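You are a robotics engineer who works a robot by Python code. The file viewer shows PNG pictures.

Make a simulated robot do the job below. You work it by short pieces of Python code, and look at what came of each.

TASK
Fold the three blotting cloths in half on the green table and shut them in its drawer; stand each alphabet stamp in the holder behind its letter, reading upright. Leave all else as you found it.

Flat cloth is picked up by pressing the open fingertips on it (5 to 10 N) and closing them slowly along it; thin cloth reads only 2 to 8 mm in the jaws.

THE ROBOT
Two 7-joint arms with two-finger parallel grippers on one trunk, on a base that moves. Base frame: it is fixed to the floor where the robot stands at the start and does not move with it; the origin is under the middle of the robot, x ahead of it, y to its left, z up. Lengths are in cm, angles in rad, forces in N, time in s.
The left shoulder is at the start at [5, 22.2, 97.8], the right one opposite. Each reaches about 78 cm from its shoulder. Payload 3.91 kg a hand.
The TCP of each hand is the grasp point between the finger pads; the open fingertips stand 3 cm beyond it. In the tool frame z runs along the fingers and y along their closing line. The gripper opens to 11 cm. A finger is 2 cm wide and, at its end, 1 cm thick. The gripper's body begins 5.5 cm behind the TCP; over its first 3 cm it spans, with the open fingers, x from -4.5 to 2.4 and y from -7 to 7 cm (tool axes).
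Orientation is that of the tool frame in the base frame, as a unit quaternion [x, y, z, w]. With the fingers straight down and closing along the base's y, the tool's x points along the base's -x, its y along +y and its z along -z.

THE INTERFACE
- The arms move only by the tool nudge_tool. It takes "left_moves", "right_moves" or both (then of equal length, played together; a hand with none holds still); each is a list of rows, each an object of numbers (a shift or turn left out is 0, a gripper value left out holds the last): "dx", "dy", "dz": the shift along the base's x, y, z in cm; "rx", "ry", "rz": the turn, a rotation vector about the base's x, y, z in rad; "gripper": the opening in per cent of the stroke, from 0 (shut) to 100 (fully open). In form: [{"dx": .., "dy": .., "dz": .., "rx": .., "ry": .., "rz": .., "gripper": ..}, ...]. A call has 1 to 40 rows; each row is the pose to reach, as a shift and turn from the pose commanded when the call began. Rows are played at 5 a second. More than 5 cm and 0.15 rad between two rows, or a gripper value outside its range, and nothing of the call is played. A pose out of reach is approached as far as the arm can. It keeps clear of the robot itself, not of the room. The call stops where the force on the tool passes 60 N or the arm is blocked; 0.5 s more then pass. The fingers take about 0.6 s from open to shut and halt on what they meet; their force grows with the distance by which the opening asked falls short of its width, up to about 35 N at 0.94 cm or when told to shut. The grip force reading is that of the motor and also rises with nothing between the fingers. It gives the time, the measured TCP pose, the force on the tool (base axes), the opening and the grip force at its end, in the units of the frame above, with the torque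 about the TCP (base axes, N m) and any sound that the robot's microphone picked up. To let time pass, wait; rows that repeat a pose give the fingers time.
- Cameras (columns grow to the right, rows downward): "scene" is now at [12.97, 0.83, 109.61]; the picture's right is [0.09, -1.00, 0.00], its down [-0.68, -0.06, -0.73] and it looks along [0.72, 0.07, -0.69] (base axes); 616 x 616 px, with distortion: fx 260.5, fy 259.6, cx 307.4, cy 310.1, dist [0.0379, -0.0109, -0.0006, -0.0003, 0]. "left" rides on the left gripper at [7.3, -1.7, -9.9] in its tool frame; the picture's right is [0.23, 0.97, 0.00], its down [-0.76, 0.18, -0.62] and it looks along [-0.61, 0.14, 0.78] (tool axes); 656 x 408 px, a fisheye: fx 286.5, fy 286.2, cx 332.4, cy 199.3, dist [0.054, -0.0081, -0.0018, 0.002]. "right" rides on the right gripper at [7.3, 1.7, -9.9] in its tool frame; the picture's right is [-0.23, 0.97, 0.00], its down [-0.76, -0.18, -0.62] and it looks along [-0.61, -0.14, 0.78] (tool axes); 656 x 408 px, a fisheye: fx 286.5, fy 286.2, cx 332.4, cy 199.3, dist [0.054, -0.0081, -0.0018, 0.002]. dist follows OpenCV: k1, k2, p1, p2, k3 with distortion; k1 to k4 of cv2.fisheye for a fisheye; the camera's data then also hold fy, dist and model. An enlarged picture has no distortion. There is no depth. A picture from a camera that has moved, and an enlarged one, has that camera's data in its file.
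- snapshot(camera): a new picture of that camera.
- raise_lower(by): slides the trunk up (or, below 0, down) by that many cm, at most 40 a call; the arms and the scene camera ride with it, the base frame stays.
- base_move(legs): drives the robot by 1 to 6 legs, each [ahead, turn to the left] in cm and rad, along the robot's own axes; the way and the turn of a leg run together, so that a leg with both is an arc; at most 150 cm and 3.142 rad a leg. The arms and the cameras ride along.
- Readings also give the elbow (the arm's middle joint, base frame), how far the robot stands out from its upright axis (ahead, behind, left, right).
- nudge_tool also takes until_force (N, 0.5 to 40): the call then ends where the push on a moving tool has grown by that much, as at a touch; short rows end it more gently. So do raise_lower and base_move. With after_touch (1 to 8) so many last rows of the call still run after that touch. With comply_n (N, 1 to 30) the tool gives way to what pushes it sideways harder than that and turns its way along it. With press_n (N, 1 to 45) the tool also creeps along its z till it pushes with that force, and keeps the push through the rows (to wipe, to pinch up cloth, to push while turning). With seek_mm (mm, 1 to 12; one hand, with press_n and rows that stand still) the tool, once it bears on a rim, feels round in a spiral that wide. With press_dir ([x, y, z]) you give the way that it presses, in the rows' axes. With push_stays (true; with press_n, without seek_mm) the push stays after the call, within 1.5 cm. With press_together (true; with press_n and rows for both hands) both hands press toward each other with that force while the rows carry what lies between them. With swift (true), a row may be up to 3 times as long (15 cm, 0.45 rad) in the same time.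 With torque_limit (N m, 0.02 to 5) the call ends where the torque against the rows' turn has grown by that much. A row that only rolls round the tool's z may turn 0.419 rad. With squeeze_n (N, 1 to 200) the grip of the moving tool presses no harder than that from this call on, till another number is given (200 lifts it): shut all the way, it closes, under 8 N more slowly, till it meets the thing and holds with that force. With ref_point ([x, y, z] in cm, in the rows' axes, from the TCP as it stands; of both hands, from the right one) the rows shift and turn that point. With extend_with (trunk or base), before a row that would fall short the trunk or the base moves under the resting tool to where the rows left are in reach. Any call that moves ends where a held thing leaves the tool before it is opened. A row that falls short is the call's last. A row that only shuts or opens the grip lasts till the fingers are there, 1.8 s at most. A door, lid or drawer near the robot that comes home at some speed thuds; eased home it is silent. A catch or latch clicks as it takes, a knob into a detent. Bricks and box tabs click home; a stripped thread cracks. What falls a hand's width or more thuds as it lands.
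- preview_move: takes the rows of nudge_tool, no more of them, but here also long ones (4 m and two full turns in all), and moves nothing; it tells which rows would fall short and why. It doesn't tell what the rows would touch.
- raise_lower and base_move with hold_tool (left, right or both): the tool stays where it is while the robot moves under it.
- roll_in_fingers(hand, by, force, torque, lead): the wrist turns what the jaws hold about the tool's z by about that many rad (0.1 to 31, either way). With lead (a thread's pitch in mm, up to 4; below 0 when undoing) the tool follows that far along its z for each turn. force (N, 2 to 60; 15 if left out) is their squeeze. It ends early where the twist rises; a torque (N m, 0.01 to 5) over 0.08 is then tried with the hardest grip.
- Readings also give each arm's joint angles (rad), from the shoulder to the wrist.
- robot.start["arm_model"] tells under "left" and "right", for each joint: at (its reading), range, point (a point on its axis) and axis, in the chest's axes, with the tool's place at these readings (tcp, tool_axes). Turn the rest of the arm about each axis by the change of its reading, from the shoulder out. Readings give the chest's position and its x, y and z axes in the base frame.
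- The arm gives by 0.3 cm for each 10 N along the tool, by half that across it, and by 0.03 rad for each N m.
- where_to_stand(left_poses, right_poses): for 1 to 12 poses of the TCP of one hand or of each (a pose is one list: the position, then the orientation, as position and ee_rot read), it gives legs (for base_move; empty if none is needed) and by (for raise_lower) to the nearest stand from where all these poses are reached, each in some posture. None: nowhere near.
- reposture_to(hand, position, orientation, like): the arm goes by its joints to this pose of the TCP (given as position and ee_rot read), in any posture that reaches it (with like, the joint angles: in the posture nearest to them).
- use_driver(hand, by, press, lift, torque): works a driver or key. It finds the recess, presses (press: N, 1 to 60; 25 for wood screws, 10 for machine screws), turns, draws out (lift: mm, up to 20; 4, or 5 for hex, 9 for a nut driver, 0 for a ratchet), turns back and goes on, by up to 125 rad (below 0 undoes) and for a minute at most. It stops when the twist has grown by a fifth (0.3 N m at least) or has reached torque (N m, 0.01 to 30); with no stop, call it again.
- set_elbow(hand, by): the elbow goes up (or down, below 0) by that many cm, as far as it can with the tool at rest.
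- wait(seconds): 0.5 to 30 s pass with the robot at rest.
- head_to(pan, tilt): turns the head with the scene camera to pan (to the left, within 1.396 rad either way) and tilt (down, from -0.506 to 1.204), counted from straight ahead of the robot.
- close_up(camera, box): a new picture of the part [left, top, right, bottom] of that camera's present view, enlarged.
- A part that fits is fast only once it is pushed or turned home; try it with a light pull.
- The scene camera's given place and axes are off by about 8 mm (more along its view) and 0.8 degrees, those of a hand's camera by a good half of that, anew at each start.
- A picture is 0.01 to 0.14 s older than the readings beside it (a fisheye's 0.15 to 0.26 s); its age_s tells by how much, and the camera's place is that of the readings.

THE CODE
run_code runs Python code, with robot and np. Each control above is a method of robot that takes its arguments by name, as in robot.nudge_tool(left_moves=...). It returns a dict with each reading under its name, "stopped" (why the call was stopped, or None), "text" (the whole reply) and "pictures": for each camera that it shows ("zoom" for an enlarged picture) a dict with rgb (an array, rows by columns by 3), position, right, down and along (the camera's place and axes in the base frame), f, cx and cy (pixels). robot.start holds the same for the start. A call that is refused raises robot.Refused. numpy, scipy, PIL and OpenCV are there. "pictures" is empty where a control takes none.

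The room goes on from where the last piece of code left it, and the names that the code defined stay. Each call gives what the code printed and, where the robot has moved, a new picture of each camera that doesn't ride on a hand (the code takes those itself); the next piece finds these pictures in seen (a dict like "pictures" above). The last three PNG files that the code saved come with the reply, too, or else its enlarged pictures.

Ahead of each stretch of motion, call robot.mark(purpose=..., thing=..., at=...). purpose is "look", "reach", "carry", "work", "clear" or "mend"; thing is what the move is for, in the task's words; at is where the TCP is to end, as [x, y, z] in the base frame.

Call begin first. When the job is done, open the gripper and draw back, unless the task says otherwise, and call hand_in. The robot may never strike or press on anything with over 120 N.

Request:
begin()

```text
The code runs in /workdir/runs/start0.
time: 0.0
left_position: [42.22, 19.68, 87.9]
left_ee_rot: [-0.001, 1.0, 0.0, -0.001]
left_ft_force: [0.0, 0.0, 0.0]
left_moment: [0.0, 0.0, 0.0]
left_finger_gap: 11.0
left_grip_force: 0.1
left_joint angles: [1.787, 0.84, -1.543, 1.85, 1.766, -1.712, 1.03]
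left_elbow: [25.9, 43.0, 102.5]
right_position: [46.84, -17.84, 84.89]
right_ee_rot: [-0.001, 1.0, -0.001, 0.0]
right_ft_force: [0.0, 0.0, 0.0]
right_moment: [0.0, 0.0, 0.0]
right_finger_gap: 11.0
right_grip_force: 0.2
right_joint angles: [1.667, 0.707, -1.506, 1.658, -1.485, 1.691, -2.185]
right_elbow: [28.8, -40.1, 100.3]
trunk travel left (down, up): [-22.0, 26.2]
robot x, y, heading: [-0.06, 0.17, -0.004]
stands out: [52.0, 29.0, 49.0, 46.0]
chest position: [0.0, 0.0, 97.84]
chest axes: [[1.0, 0.0, 0.0], [0.0, 1.0, 0.0], [0.0, 0.0, 1.0]]
head pan, tilt: [0.093, 0.757]
at 0 s; pictures: scene
```

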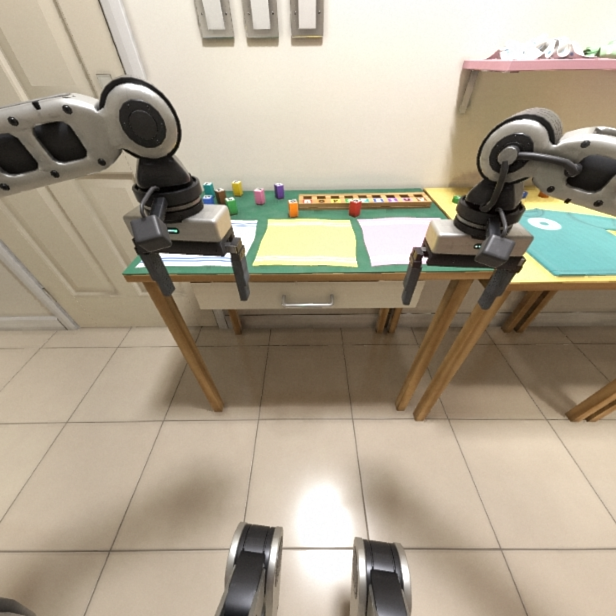

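```python
import pprint, os
from PIL import Image
print(robot.start.keys())
pprint.pprint({k:v for k,v in robot.start.items() if k not in ('pictures','text')})
print({k:v for k,v in robot.start['pictures']['scene'].items() if k!='rgb'})
r=robot.close_up(camera='scene', box=[110,130,470,330])
print(r['text'])
Image.fromarray(r['pictures']['zoom']['rgb']).save('a.png')
r=robot.close_up(camera='scene', box=[190,160,320,230])
Image.fromarray(r['pictures']['zoom']['rgb']).save('b.png')
r=robot.close_up(camera='scene', box=[285,165,445,235])
Image.fromarray(r['pictures']['zoom']['rgb']).save('c.png')
print({k:v for k,v in r['pictures']['zoom'].items() if k!='rgb'})
```

```text
dict_keys(['stopped', 'text', 'time', 'left_position', 'left_ee_rot', 'left_ft_force', 'left_moment', 'left_finger_gap', 'left_grip_force', 'left_joint angles', 'left_elbow', 'right_position', 'right_ee_rot', 'right_ft_force', 'right_moment', 'right_finger_gap', 'right_grip_force', 'right_joint angles', 'right_elbow', 'trunk travel left (down, up)', 'robot x, y, heading', 'stands out', 'chest position', 'chest axes', 'head pan, tilt', 'pictures', 'arm_model'])
{'arm_model': {'left': {'at': [1.78704,
                               0.83933,
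                               -1.54252,
                               1.85075,
                               1.76575,
                               -1.71217,
                               1.02922],
                        'axis': [[0.0, -1.0, 0.0],
                                 [-0.2145, 0.0, 0.9767],
                                 [-0.6524, -0.7442, -0.1433],
                                 [0.235, -0.0189, -0.9718],
                                 [-0.5123, 0.8473, -0.1404],
                                 [-0.8559, -0.5171, 0.0024],
                                 [0.0023, 0.0008, 1.0]],
                        'point': [[5.0, 15.78, 0.0],
                                  [5.0, 22.22, 0.0],
                                  [10.82, 28.87, 1.28],
                                  [25.86, 43.04, 4.64],
                                  [32.23, 36.29, 6.31],
                                  [42.26, 19.7, 9.06],
                                  [42.25, 19.69, 3.56]],
                        'range': [[-1.15192, 2.96706],
                                  [-0.40143, 2.56563],
                                  [-2.56563, 2.56563],
                                  [0.03491, 2.51327],
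                                  [-2.86234, 2.86234],
                                  [-2.00713, 2.00713],
                                  [-3.00197, 3.00197]],
                        'slides': [False,
                                   False,
                                   False,
                                   False,
                                   False,
                                   False,
                                   False],
                        'tcp': [42.22, 19.68, -9.94],
                        'tool_axes': [[-1.0, -0.0019, 0.0023],
                                      [-0.0019, 1.0, -0.0008],
                                      [-0.0023, -0.0008, -1.0]]},
               'right': {'at': [1.66749,
                                0.70756,
                                -1.50674,
                                1.65806,
                                -1.48597,
                                1.69175,
                                -2.1848],
                         'axis': [[0.0, -1.0, 0.0],
                                  [0.0965, 0.0, -0.9953],
                                  [0.7564, -0.65, 0.0733],
                                  [-0.1377, -0.0487, 0.9893],
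                                  [0.5711, 0.8122, 0.1195],
                                  [-0.818, 0.5752, 0.0],
                                  [-0.0007, -0.0011, -1.0]],
                         'point': [[5.0, -15.78, 0.0],
                                   [5.0, -22.22, 0.0],
                                   [11.75, -28.03, 0.65],
                                   [28.79, -40.05, 2.44],
                                   [35.67, -33.73, 3.7],
                                   [46.85, -17.82, 6.04],
                                   [46.85, -17.83, 0.54]],
                         'range': [[-1.15192, 2.96706],
                                   [-0.40143, 2.56563],
                                   [-2.56563, 2.56563],
                                   [0.03491, 2.51327],
                                   [-2.86234, 2.86234],
                                   [-2.00713, 2.00713],
                                   [-3.00197, 3.00197]],
                         'slides': [False,
                                    False,
                                    False,
                                    False,
                                    False,
                                    False,
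                                    False],
                         'tcp': [46.84, -17.84, -12.96],
                         'tool_axes': [[-1.0, -0.0011, 0.0007],
                                       [-0.0011, 1.0, -0.0011],
                                       [-0.0007, -0.0011, -1.0]]}},
 'chest axes': [[1.0, 0.0, 0.0], [0.0, 1.0, 0.0], [0.0, 0.0, 1.0]],
 'chest position': [0.0, 0.0, 97.84],
 'head pan, tilt': [0.093, 0.757],
 'left_ee_rot': [-0.001, 1.0, 0.0, -0.001],
 'left_elbow': [25.9, 43.0, 102.5],
 'left_finger_gap': 11.0,
 'left_ft_force': [0.0, 0.0, 0.0],
 'left_grip_force': 0.1,
 'left_joint angles': [1.787, 0.84, -1.543, 1.85, 1.766, -1.712, 1.03],
 'left_moment': [0.0, 0.0, 0.0],
 'left_position': [42.22, 19.68, 87.9],
 'right_ee_rot': [-0.001, 1.0, -0.001, 0.0],
 'right_elbow': [28.8, -40.1, 100.3],
 'right_finger_gap': 11.0,
 'right_ft_force': [0.0, 0.0, 0.0],
 'right_grip_force': 0.2,
 'right_joint angles': [1.667, 0.707, -1.506, 1.658, -1.485, 1.691, -2.185],
 'right_moment': [0.0, 0.0, 0.0],
 'right_position': [46.84, -17.84, 84.89],
 'robot x, y, heading': [-0.06, 0.17, -0.004],
 'stands out': [52.0, 29.0, 49.0, 46.0],
 'stopped': None,
 'time': 0.0,
 'trunk travel left (down, up)': [-22.0, 26.2]}
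{'position': array([ 12.97,   0.83, 109.61]), 'right': array([ 0.0918, -0.9958,  0.    ]), 'down': array([-0.6842, -0.063 , -0.7266]), 'along': array([ 0.7235,  0.0667, -0.6871]), 'f': 260.5, 'cx': 307.4, 'cy': 310.1, 'fy': 259.6, 'dist': array([ 0.0379, -0.0109, -0.0006, -0.0003,  0.    ]), 'model': 'radial', 'age_s': 0.134}
1.74 times; it has an f, cx and cy of its own
{'position': array([ 12.97,   0.83, 109.61]), 'right': array([ 0.0918, -0.9958,  0.    ]), 'down': array([-0.6842, -0.063 , -0.7266]), 'along': array([ 0.7235,  0.0667, -0.6871]), 'f': 1013.8, 'cx': 86.6, 'cy': 732.6, 'age_s': 0.134}
at 0 s; pictures: a.png, b.png, c.png
```

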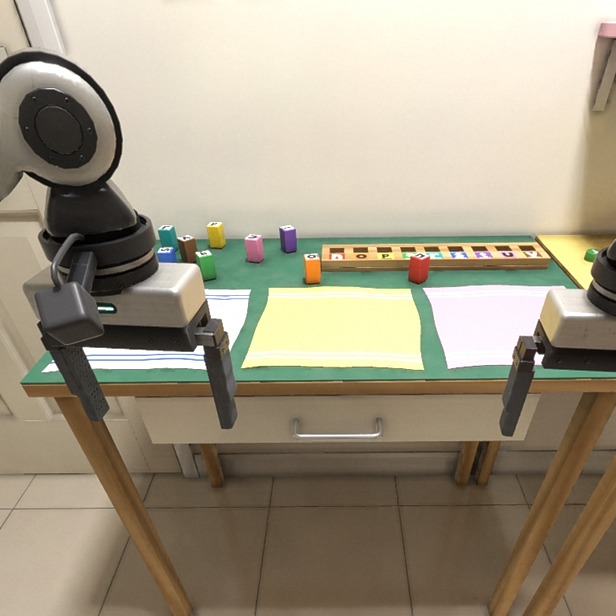

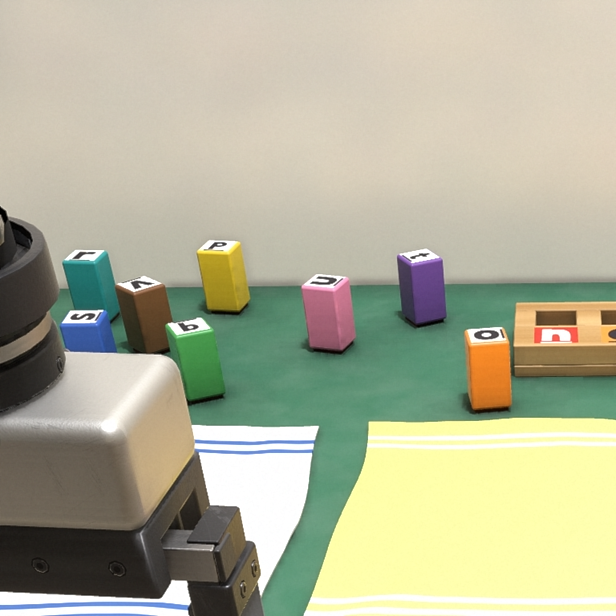

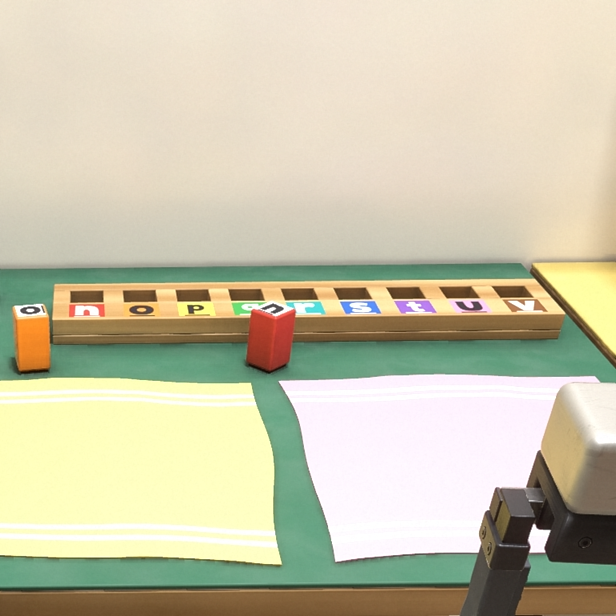

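```python
import cv2, pickle
from scipy.spatial.transform import Rotation as R
from scipy.optimize import least_squares
def ray(p,u,v):
    K=np.array([[p['f'],0,p['cx']],[0,p.get('fy',p['f']),p['cy']],[0,0,1.]])
    pt=np.array([[[u,v]]],float)
    m=p.get('model')
    if m is None or 'dist' not in p:
        x,y=(u-p['cx'])/p['f'],(v-p['cy'])/p.get('fy',p['f'])
    elif 'fish' in m:
        x,y=cv2.fisheye.undistortPoints(pt,K,np.array(p['dist'],float).reshape(4,1))[0,0]
    else:
        x,y=cv2.undistortPoints(pt,K,np.array(p['dist'],float))[0,0]
    d=x*np.array(p['right'])+y*np.array(p['down'])+np.array(p['along'])
    return np.array(p['position'],float),d/np.linalg.norm(d)
def proj(p,X):
    X=np.atleast_2d(np.array(X,float))-np.array(p['position'])
    c=np.stack([X@p['right'],X@p['down'],X@p['along']],1)
    K=np.array([[p['f'],0,p['cx']],[0,p.get('fy',p['f']),p['cy']],[0,0,1.]])
    m=p.get('model')
    if m is None or 'dist' not in p:
        return np.stack([K[0,0]*c[:,0]/c[:,2]+K[0,2],K[1,1]*c[:,1]/c[:,2]+K[1,2]],1)
    if 'fish' in m:
        return cv2.fisheye.projectPoints(c.reshape(-1,1,3),np.zeros(3),np.zeros(3),K,np.array(p['dist'],float).reshape(4,1))[0][:,0]
    return cv2.projectPoints(c.reshape(-1,1,3),np.zeros(3),np.zeros(3),K,np.array(p['dist'],float))[0][:,0]
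def onz(p,u,v,z):
    o,d=ray(p,u,v); return o+d*(z-o[2])/d[2]
def onx(p,u,v,x):
    o,d=ray(p,u,v); return o+d*(x-o[0])/d[0]
def tri(*obs):
    A=np.zeros((3,3));b=np.zeros(3);rs=[]
    for p,u,v in obs:
        o,d=ray(p,u,v);M=np.eye(3)-np.outer(d,d);A+=M;b+=M@o;rs.append((o,M))
    X=np.linalg.solve(A,b)
    return X,[round(float(np.linalg.norm(M@(X-o))),2) for o,M in rs]
def save(p,n,s=1):
    im=Image.fromarray(p['rgb'])
    if s!=1: im=im.resize((int(im.width*s),int(im.height*s)),Image.LANCZOS)
    im.save(n)
def snap(c,n=None,s=1):
    r=robot.snapshot(camera=c); p=r['pictures'][c]
    if n: save(p,n,s)
    return p
def zoom(c,box,n=None,s=1):
    r=robot.close_up(camera=c,box=[int(b) for b in box]); p=r['pictures']['zoom']
    if n: save(p,n,s)
    return p
np.set_printoptions(precision=2,suppress=True,linewidth=150)
S0=robot.start['pictures']['scene']
L0=snap('left','a.png',2);R0=snap('right','b.png',2)
print({k:v for k,v in L0.items() if k!='rgb'})
save(S0,'c.png',2)
```

```text
{'position': array([34.95, 18.05, 97.75]), 'right': array([-0.23,  0.97,  0.  ]), 'down': array([0.76, 0.18, 0.62]), 'along': array([ 0.61,  0.14, -0.78]), 'f': 286.5, 'cx': 332.4, 'cy': 199.3, 'fy': 286.2, 'dist': array([ 0.05, -0.01, -0.  ,  0.  ]), 'model': 'fisheye', 'age_s': 0.206}
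at 0 s; pictures: a.png, b.png, c.png
```

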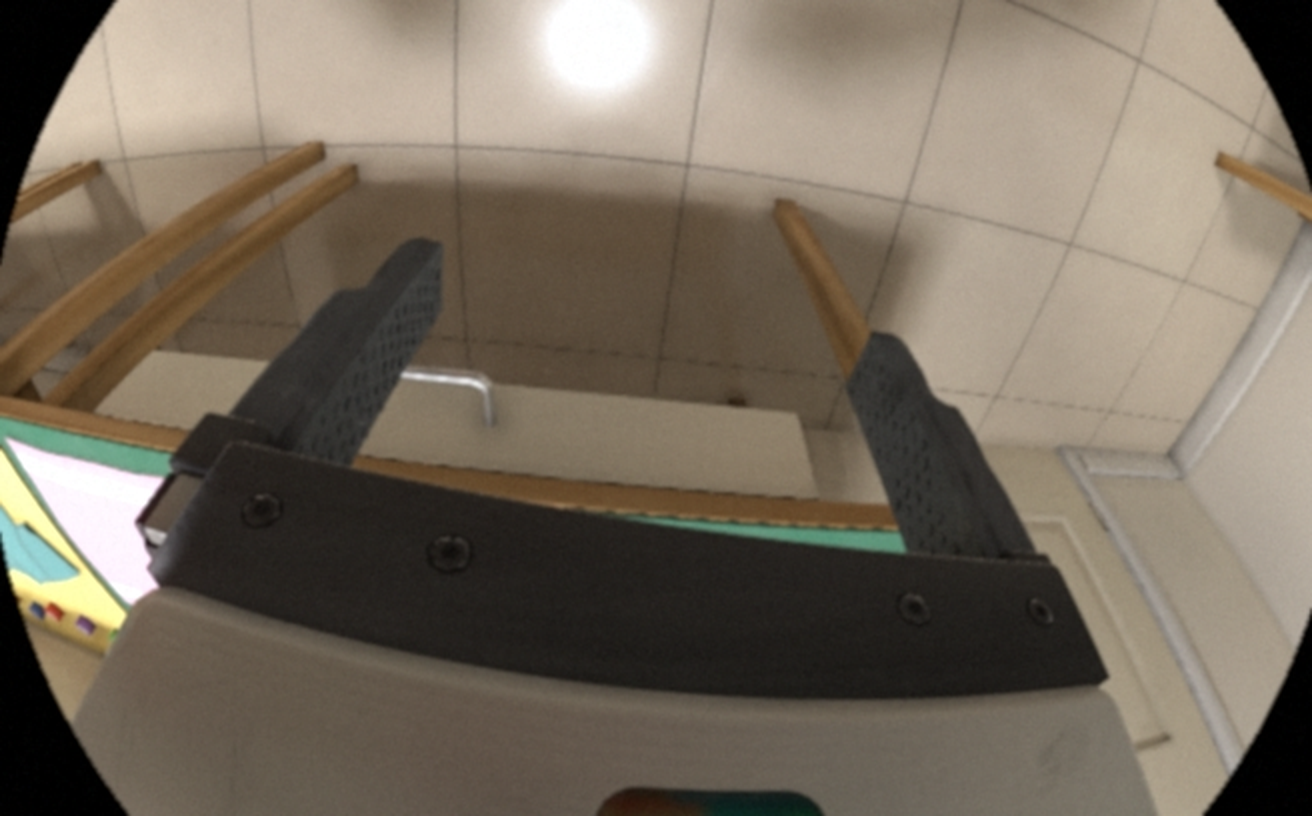

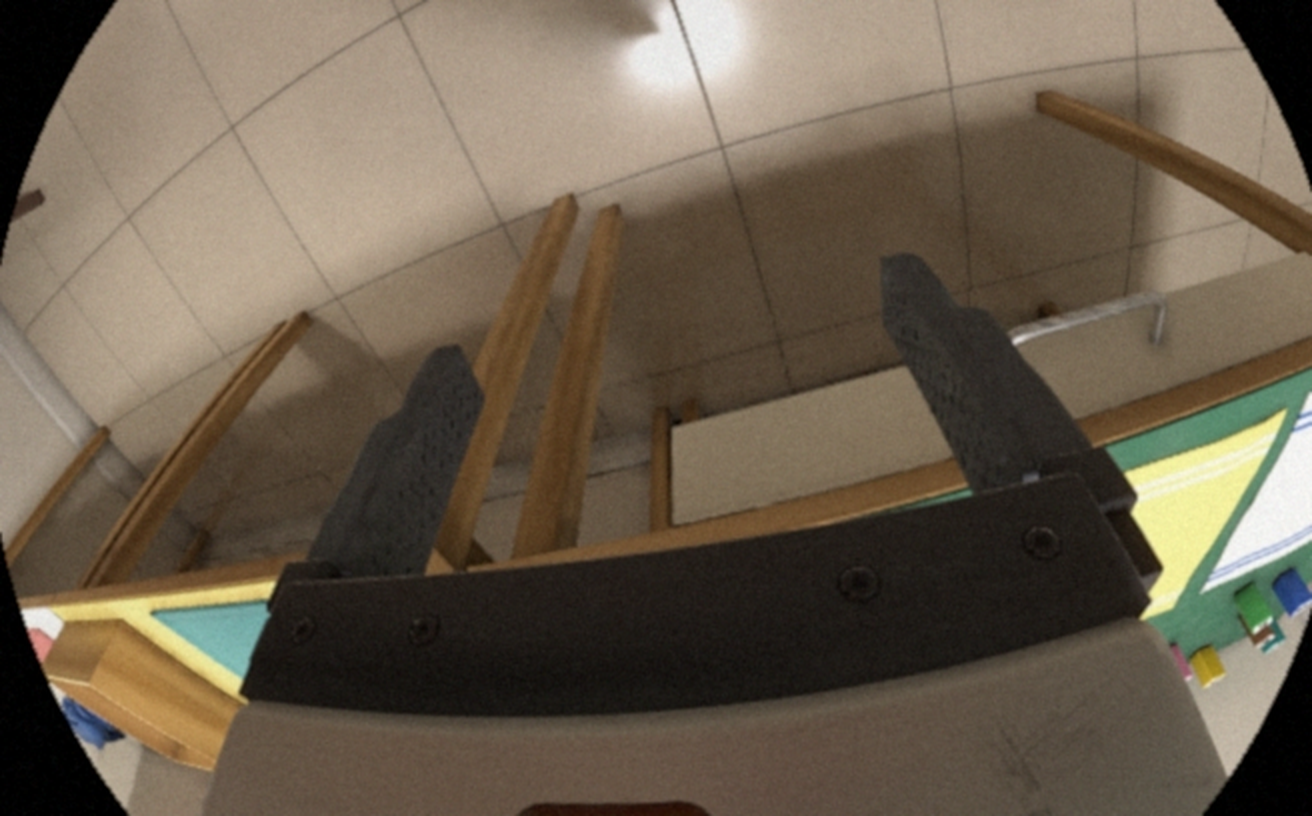

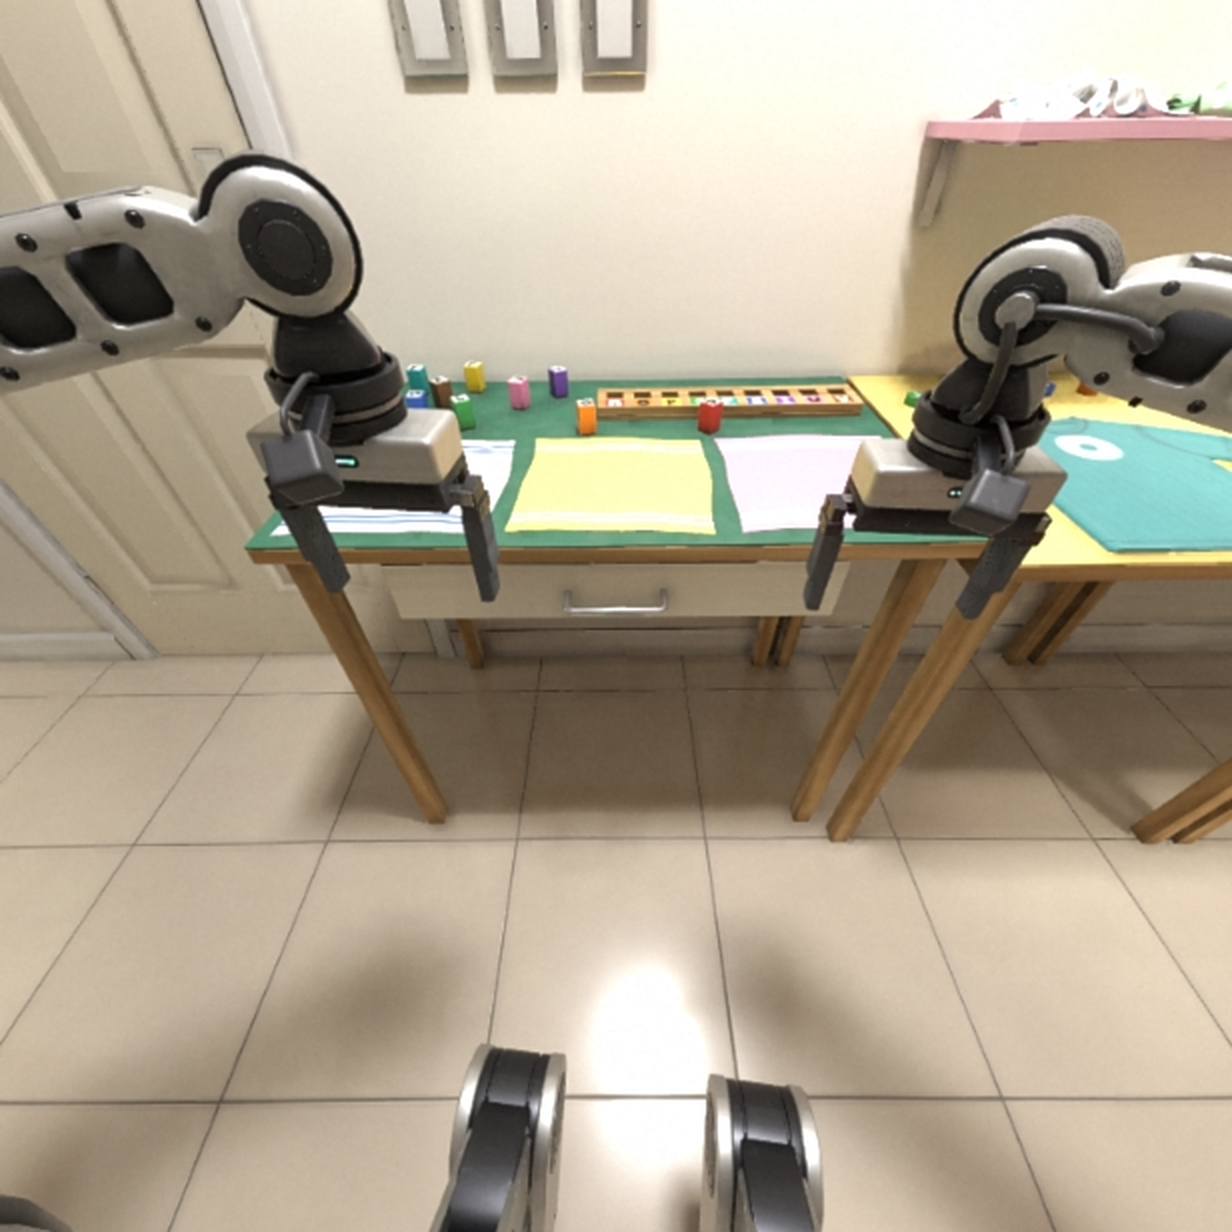

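```python
def h(p,u,v,s=2): return (p,(u+.5)/s-.5,(v+.5)/s-.5)
print('handle left base',tri(h(S0,567,593),h(L0,491,425),h(R0,1157,343)))
print('handle left corner',tri(h(S0,568,610),h(L0,486,378),h(R0,1160,298)))
print('yellow FL',tri(h(S0,507,531),h(R0,1285,411)))
print('drawer BL',tri(h(S0,402,618),h(L0,798,413)))
print('drawer BR',tri(h(L0,156,352),h(R0,672,426)))
print('leg L',tri(h(S0,435,823),h(L0,785,200),h(R0,1039,99)))
print('leg R',tri(h(S0,800,821),h(L0,354,170),h(R0,610,206)))
print('leg R2',tri(h(S0,838,841),h(L0,322,148),h(R0,567,196)))
print('green', tri(h(S0,462,412),h(R0,1251,607)))
print('yellow', tri(h(S0,475,376),h(R0,1208,665)))
print(onz(*h(S0,435,823),0),onz(*h(S0,800,821),0))
```

```text
handle left base (array([61.95, 11.88, 68.57]), [1.1, 0.48, 0.65])
handle left corner (array([58.53, 11.26, 68.36]), [0.82, 0.33, 0.59])
yellow FL (array([62.33, 17.78, 76.7 ]), [0.68, 0.68])
drawer BL (array([65.35, 37.4 , 57.32]), [0.58, 0.58])
drawer BR (array([ 66.08, -21.87,  63.94]), [0.13, 0.13])
leg L (array([62.63, 46.23, -2.19]), [0.99, 0.65, 0.6])
leg R (array([ 71.61, -34.39,  -4.16]), [1.09, 1.1, 0.93])
leg R2 (array([ 67.83, -41.54,  -4.16]), [1.32, 1.14, 1.08])
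green (array([89.57, 30.84, 78.74]), [0.54, 0.54])
yellow (array([102.75,  32.54,  79.32]), [0.42, 0.42])
[61.41 44.3   0.  ] [ 69.08 -34.09   0.  ]
at 0 s; pictures: none, as the robot has not moved
```

```python
from PIL import ImageDraw
def ortho(p,z,x0,x1,y0,y1,s=10,n=None,grid=5,interp=cv2.INTER_CUBIC):
    # up = +x, left = +y
    H=int((x1-x0)*s);W=int((y1-y0)*s)
    xs=x1-(np.arange(H)+.5)/s; ys=y1-(np.arange(W)+.5)/s
    X,Y=np.meshgrid(xs,ys,indexing='ij')
    P=np.stack([X.ravel(),Y.ravel(),np.full(X.size,z)],1)
    uv=proj(p,P).astype(np.float32).reshape(H,W,2)
    front=((P-np.array(p['position']))@p['along']>0.5).reshape(H,W)
    im=cv2.remap(p['rgb'],uv[...,0],uv[...,1],interp); im[~front]=0
    if n:
        I=Image.fromarray(im);d=ImageDraw.Draw(I,'RGBA')
        if grid:
            for x in np.arange(np.ceil(x0/grid)*grid,x1,grid):
                d.line([(0,(x1-x)*s),(W,(x1-x)*s)],fill=(0,0,0,60));d.text((2,(x1-x)*s),'%g'%x,fill=(255,0,0,255))
            for y in np.arange(np.ceil(y0/grid)*grid,y1,grid):
                d.line([((y1-y)*s,0),((y1-y)*s,H)],fill=(0,0,0,60));d.text(((y1-y)*s+2,2),'%g'%y,fill=(255,0,0,255))
        I.save(n)
    return im
ortho(S0,75.5,50,120,-55,65,10,'a.png');
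z1=zoom('scene',[110,170,290,300],'b.png',2)
z2=zoom('scene',[380,150,616,330],'c.png',2)
```

```text
at 0 s; pictures: a.png, b.png, c.png
```

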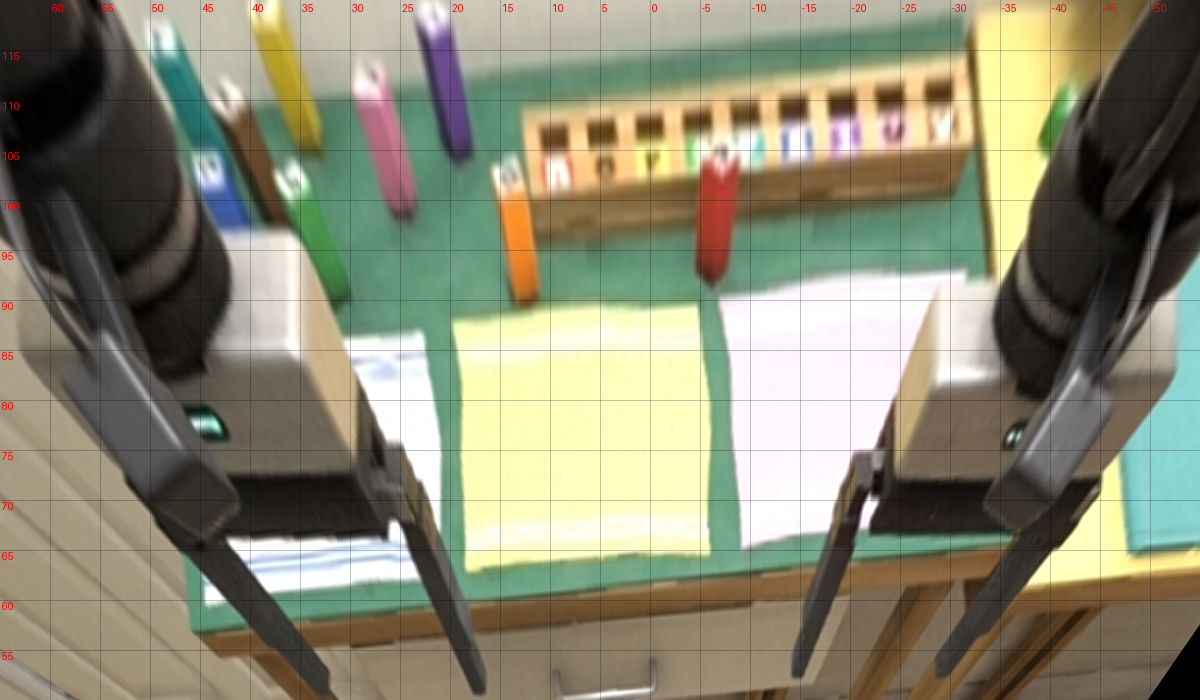

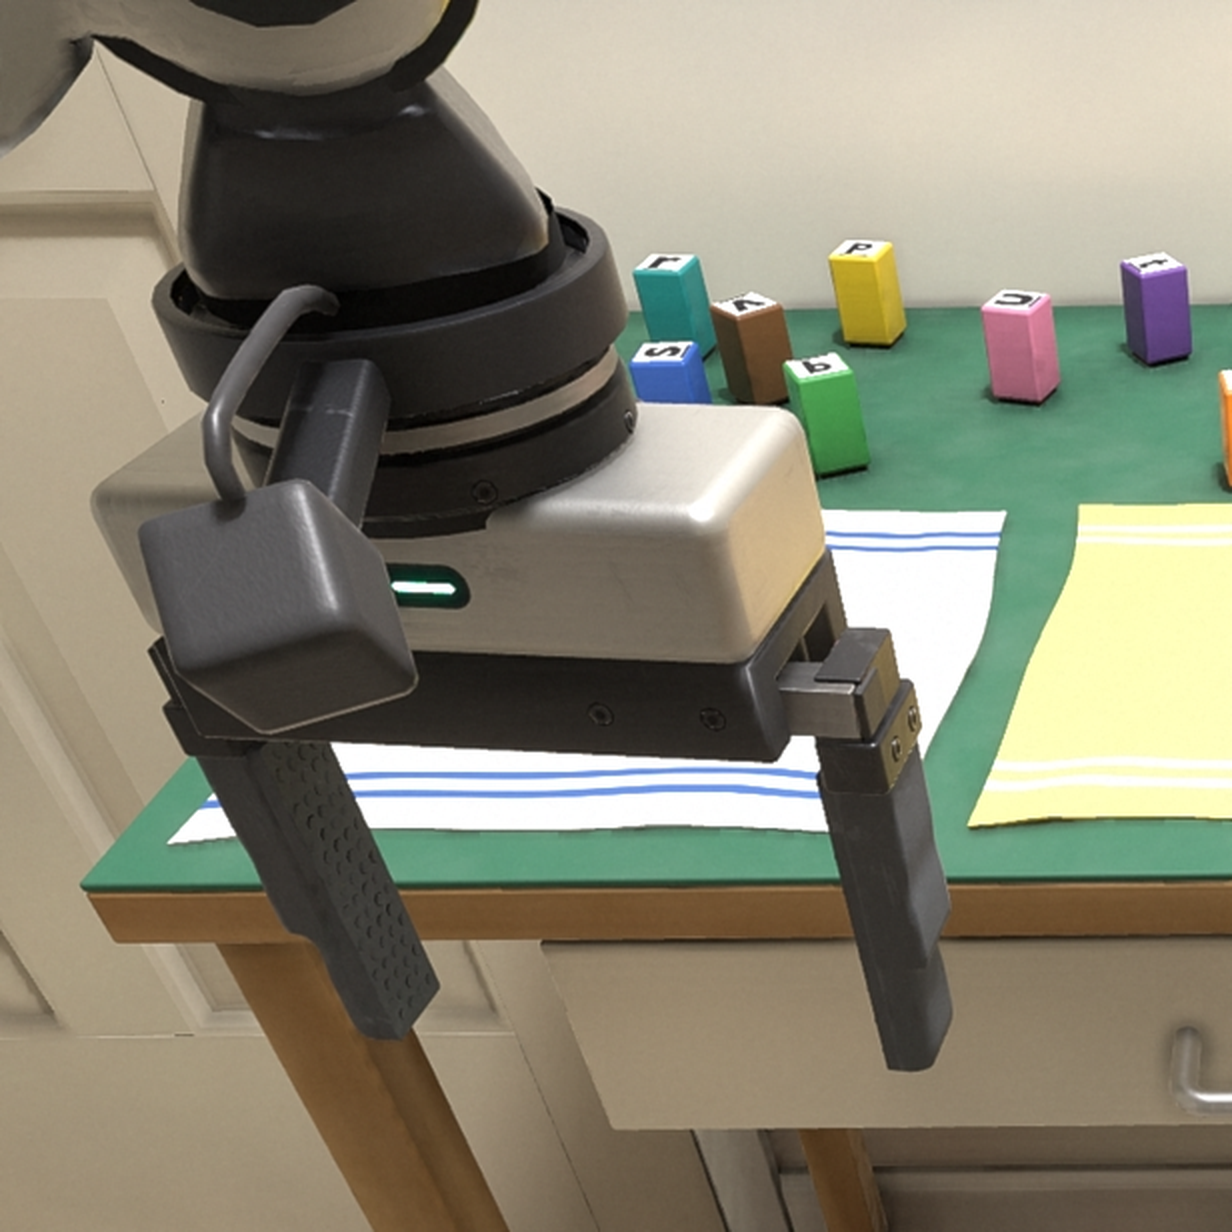

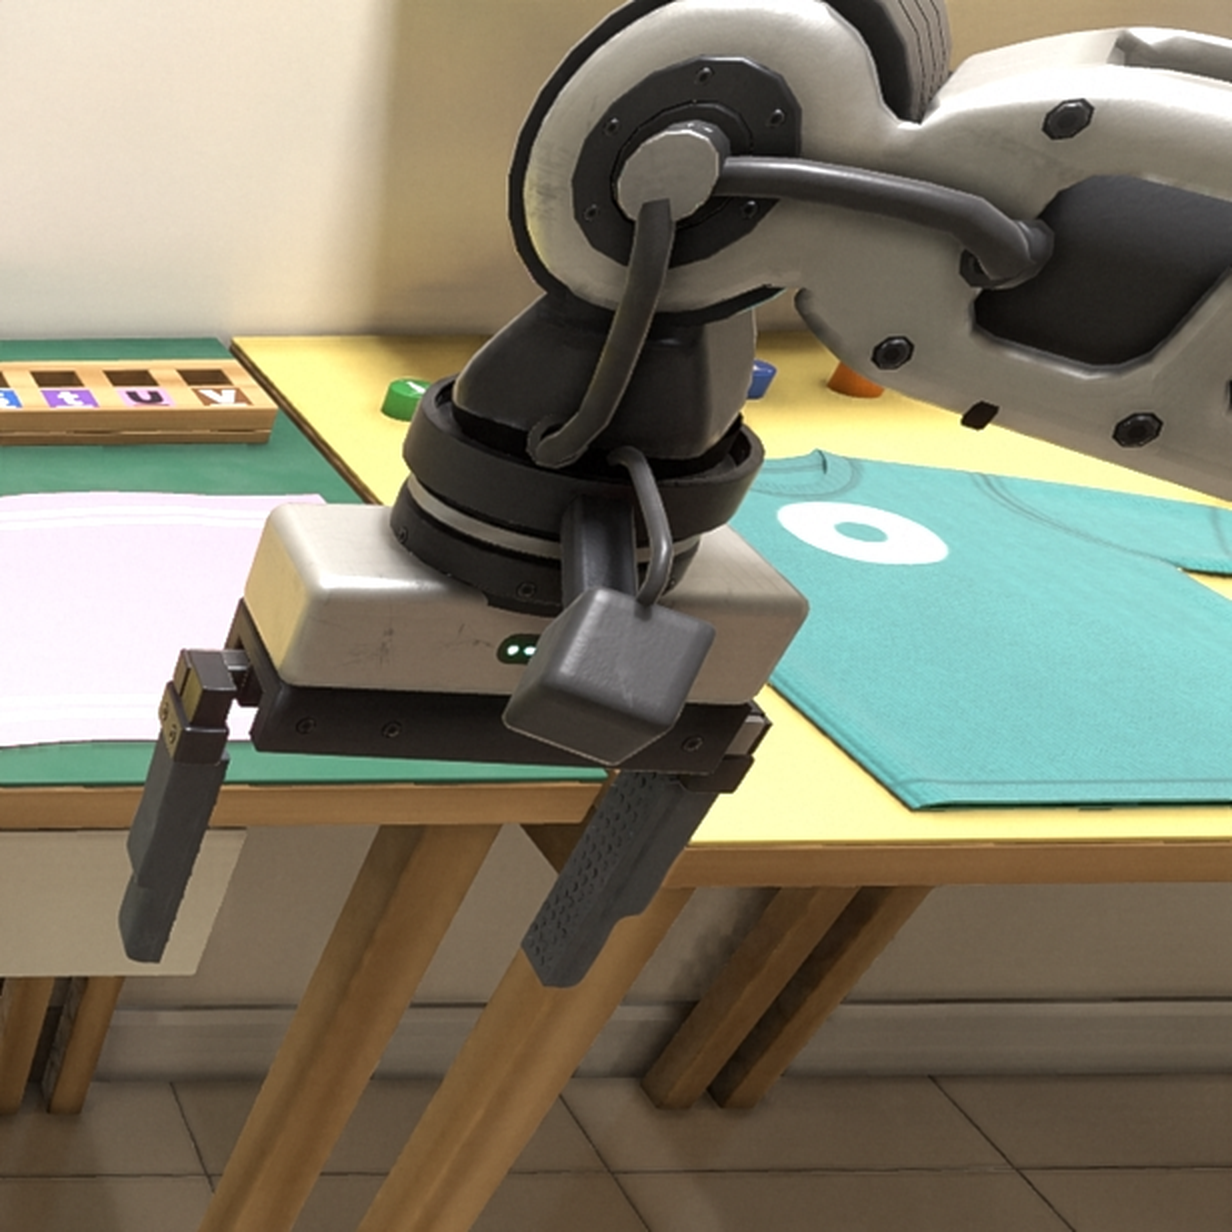

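```python
import time
PICS={}
PICS['S0']=S0;PICS['L0']=L0;PICS['R0']=R0;PICS['z1']=z1;PICS['z2']=z2
PICS['z3']=zoom('scene',[240,205,380,325],'a.png',2)
PICS['zL']=zoom('left',[60,90,280,260],'b.png',2)
PICS['zR']=zoom('right',[470,110,656,350],'c.png',2)
print({k:v for k,v in PICS['zL'].items() if k!='rgb'})
print(repr(L0['position']),L0['right'].tolist(),S0['along'].tolist())
```

```text
{'position': array([34.95, 18.05, 97.75]), 'right': array([-0.23,  0.97,  0.  ]), 'down': array([0.76, 0.18, 0.62]), 'along': array([ 0.61,  0.14, -0.78]), 'f': 546.3, 'cx': 756.9, 'cy': 399.2, 'age_s': 0.206}
array([34.95, 18.05, 97.75]) [-0.2283, 0.9736, 0.0008] [0.7235, 0.0667, -0.6871]
at 0 s; pictures: a.png, b.png, c.png
```

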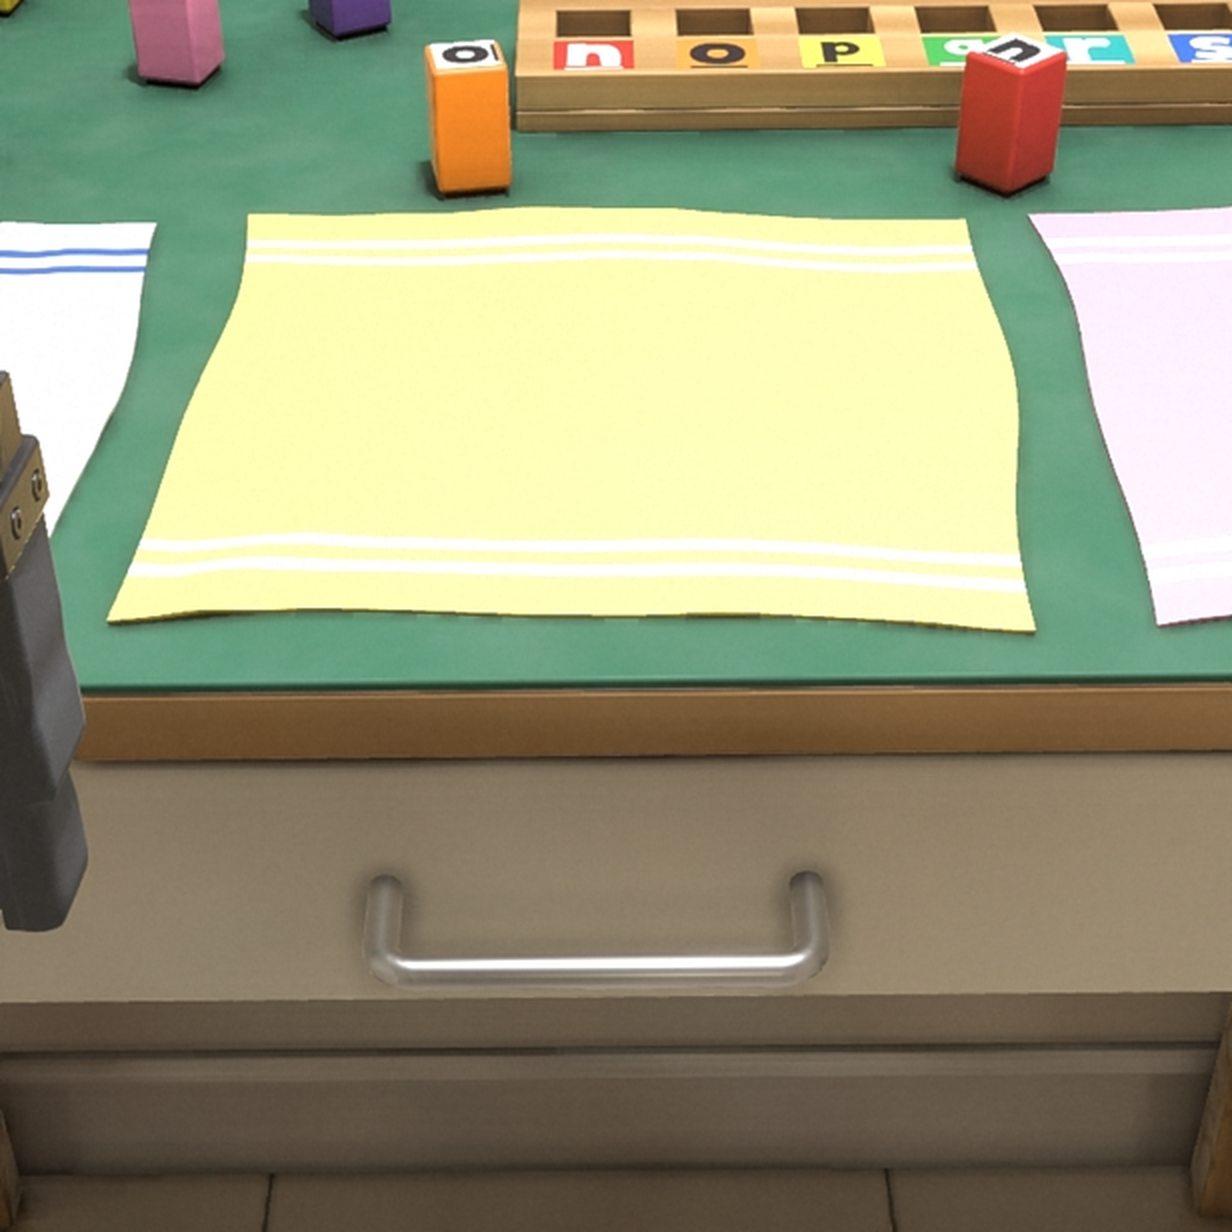

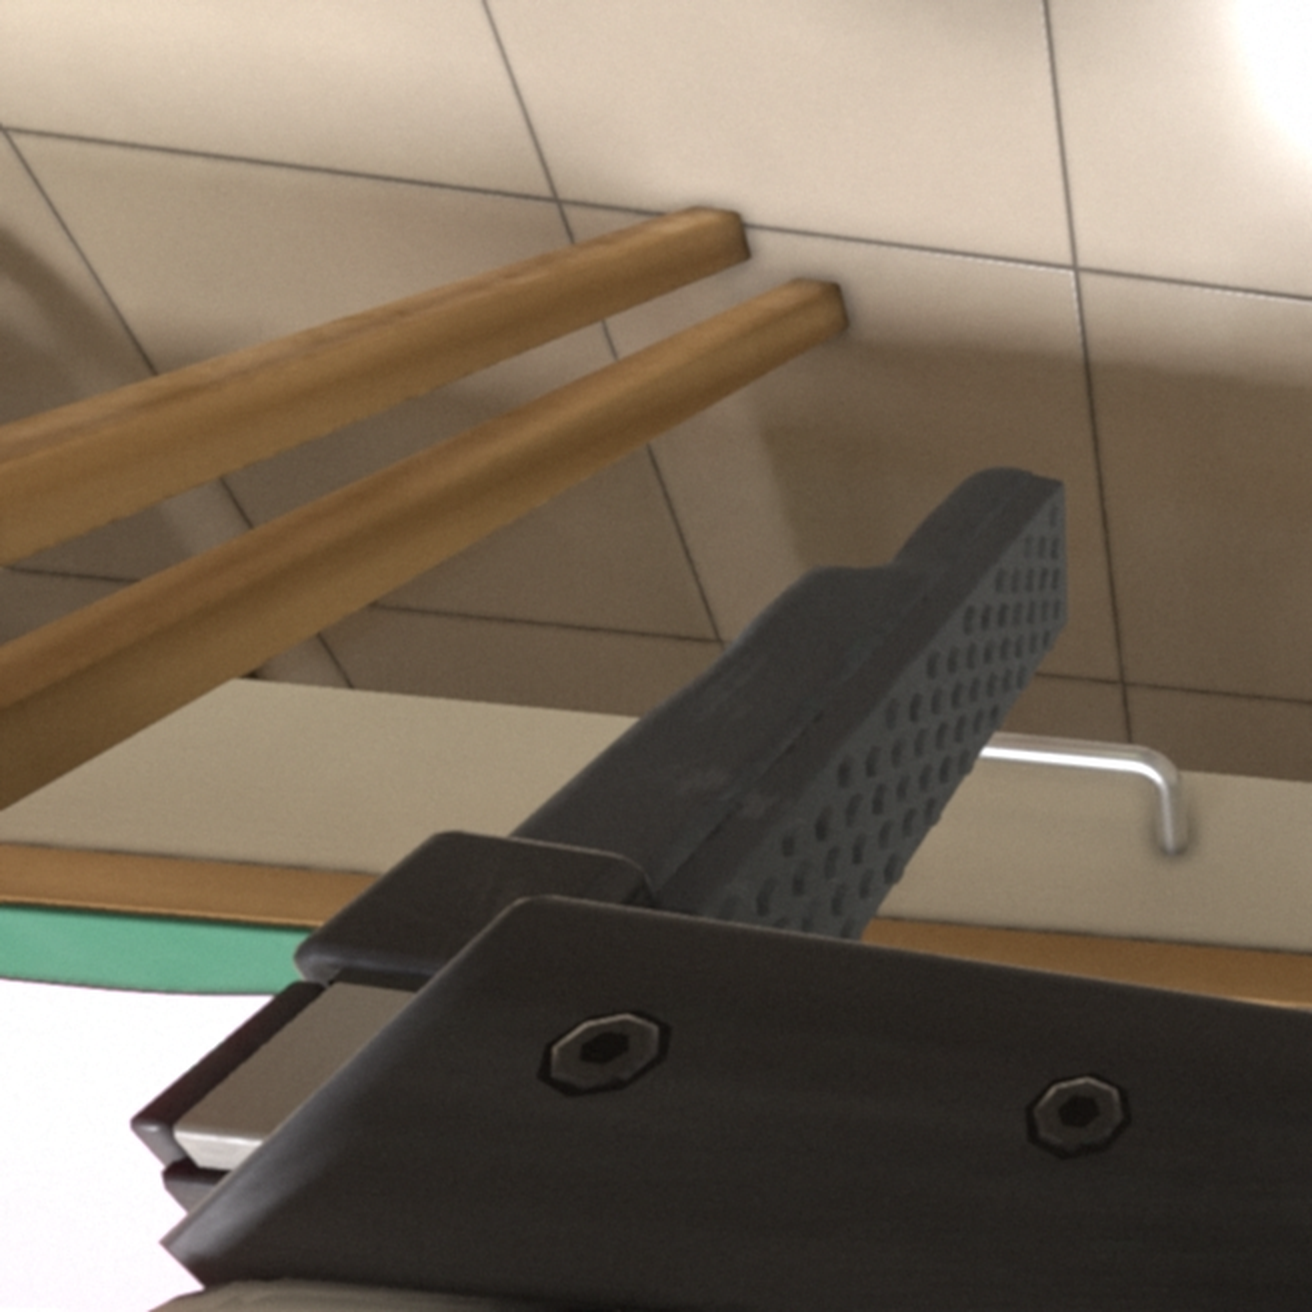

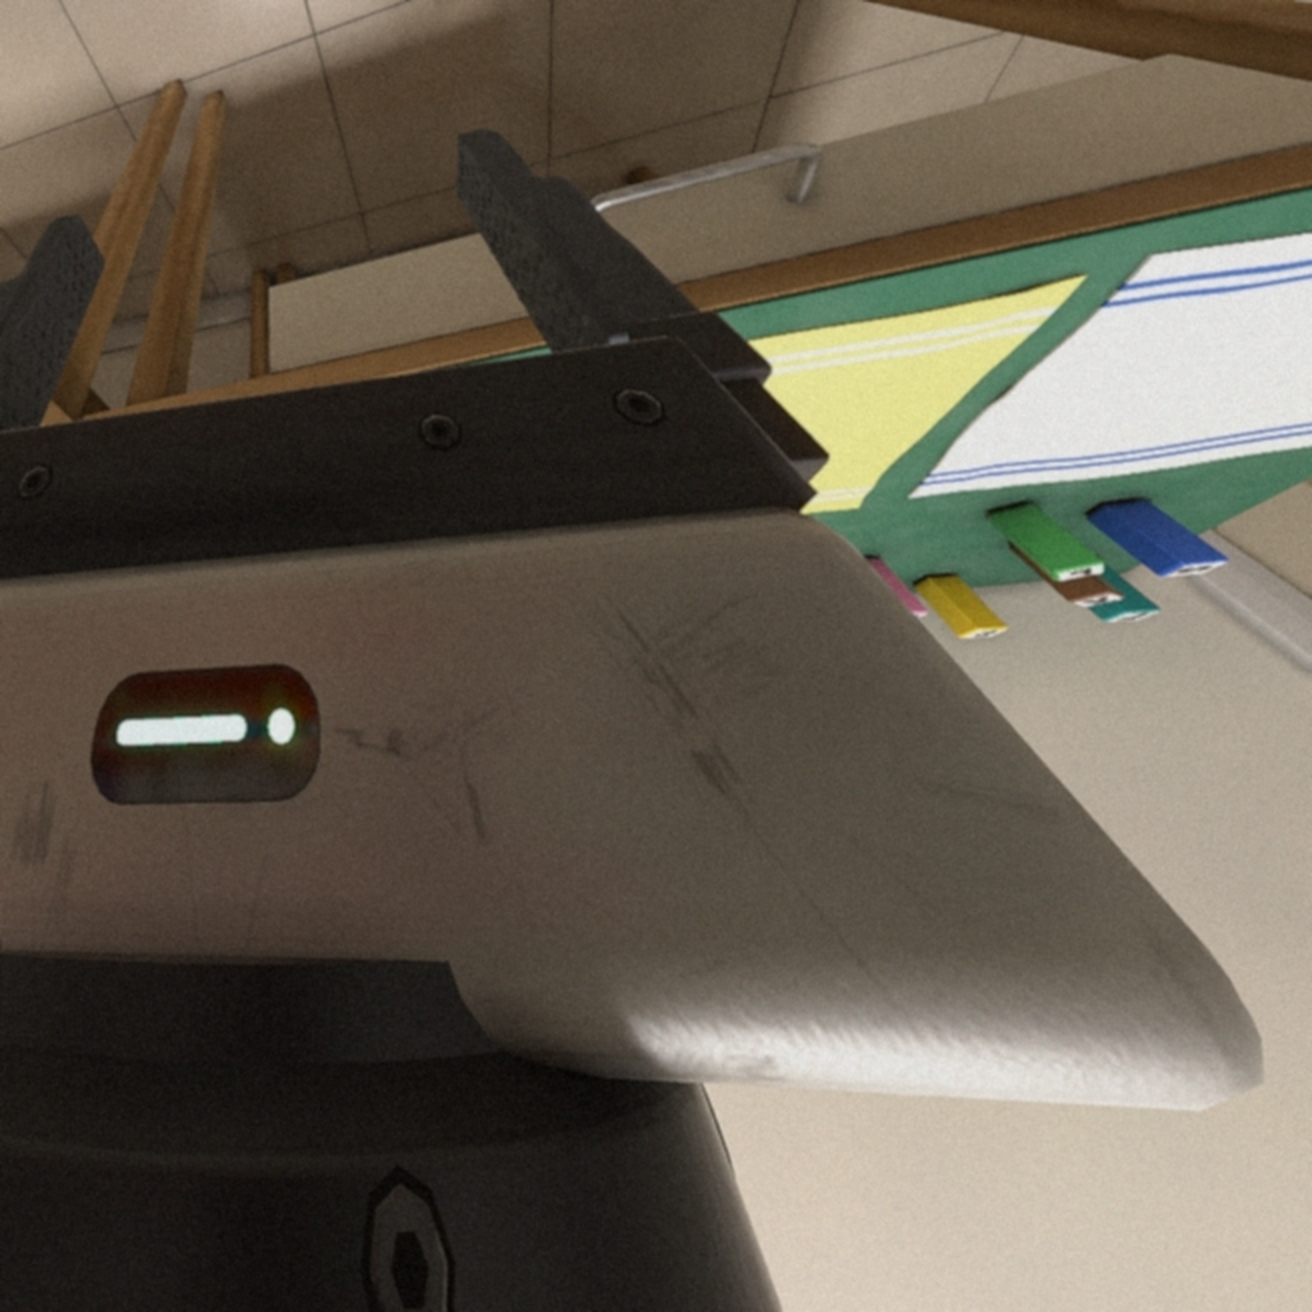

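```python
def toolpose(r,hand):
    return np.array(r[hand+'_position'],float),R.from_quat(r[hand+'_ee_rot'])
def montage(cam,pfull,pts,half,n,tile=300,cols=4,label=None):
    out=[];ims=[]
    H,W=pfull['rgb'].shape[:2]
    for i,X in enumerate(pts):
        u,v=proj(pfull,X)[0]
        u=min(max(u,half),W-half);v=min(max(v,half),H-half)
        z=zoom(cam,[round(u-half),round(v-half),round(u+half),round(v+half)]);out.append(z)
        I=Image.fromarray(z['rgb']);s=tile/I.width;z['_s']=s;I=I.resize((tile,int(round(I.height*s))),Image.LANCZOS)
        d=ImageDraw.Draw(I);a,b=(proj(z,X)[0]+.5)*s-.5
        d.ellipse([a-2,b-2,a+2,b+2],outline=(255,0,0));d.text((3,3),str(label[i] if label else i),fill=(255,0,0));ims.append(I)
    rows=(len(ims)+cols-1)//cols
    M=Image.new('RGB',(cols*tile,rows*tile))
    for i,I in enumerate(ims): M.paste(I,((i%cols)*tile,(i//cols)*tile))
    M.save(n);return out
st=robot.start
tips={}
for hd in('left','right'):
    p,q=toolpose(st,hd)
    for sy in(1,-1): tips[hd,sy]=p+q.apply([0,5.5*sy,3])
zs=montage('scene',S0,[tips[k] for k in tips],20,'a.png',600,2)
zl=montage('left',L0,[tips['left',1],tips['left',-1]],45,'b.png',600,2)
zr=montage('right',R0,[tips['right',1],tips['right',-1]],45,'c.png',600,2)
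for uv in [(519,840),(706,840),(328,843),(897,839),(487,1099),(738,1099),(219,1102),(1001,1099),(538,690),(685,689)]:
    print(uv,onz(*h(S0,*uv),0))
```

```text
(519, 840) [59.34 25.47  0.  ]
(706, 840) [ 62.94 -13.75   0.  ]
(328, 843) [55.43 64.9   0.  ]
(897, 839) [ 67.15 -53.55   0.  ]
(487, 1099) [19.95 21.2   0.  ]
(738, 1099) [ 23.46 -17.1    0.  ]
(219, 1102) [16.23 61.68  0.  ]
(1001, 1099) [ 27.46 -57.03  -0.  ]
(538, 690) [99.47 29.61  0.  ]
(685, 689) [103.43  -9.63   0.  ]
at 0 s; pictures: a.png, b.png, c.png
```

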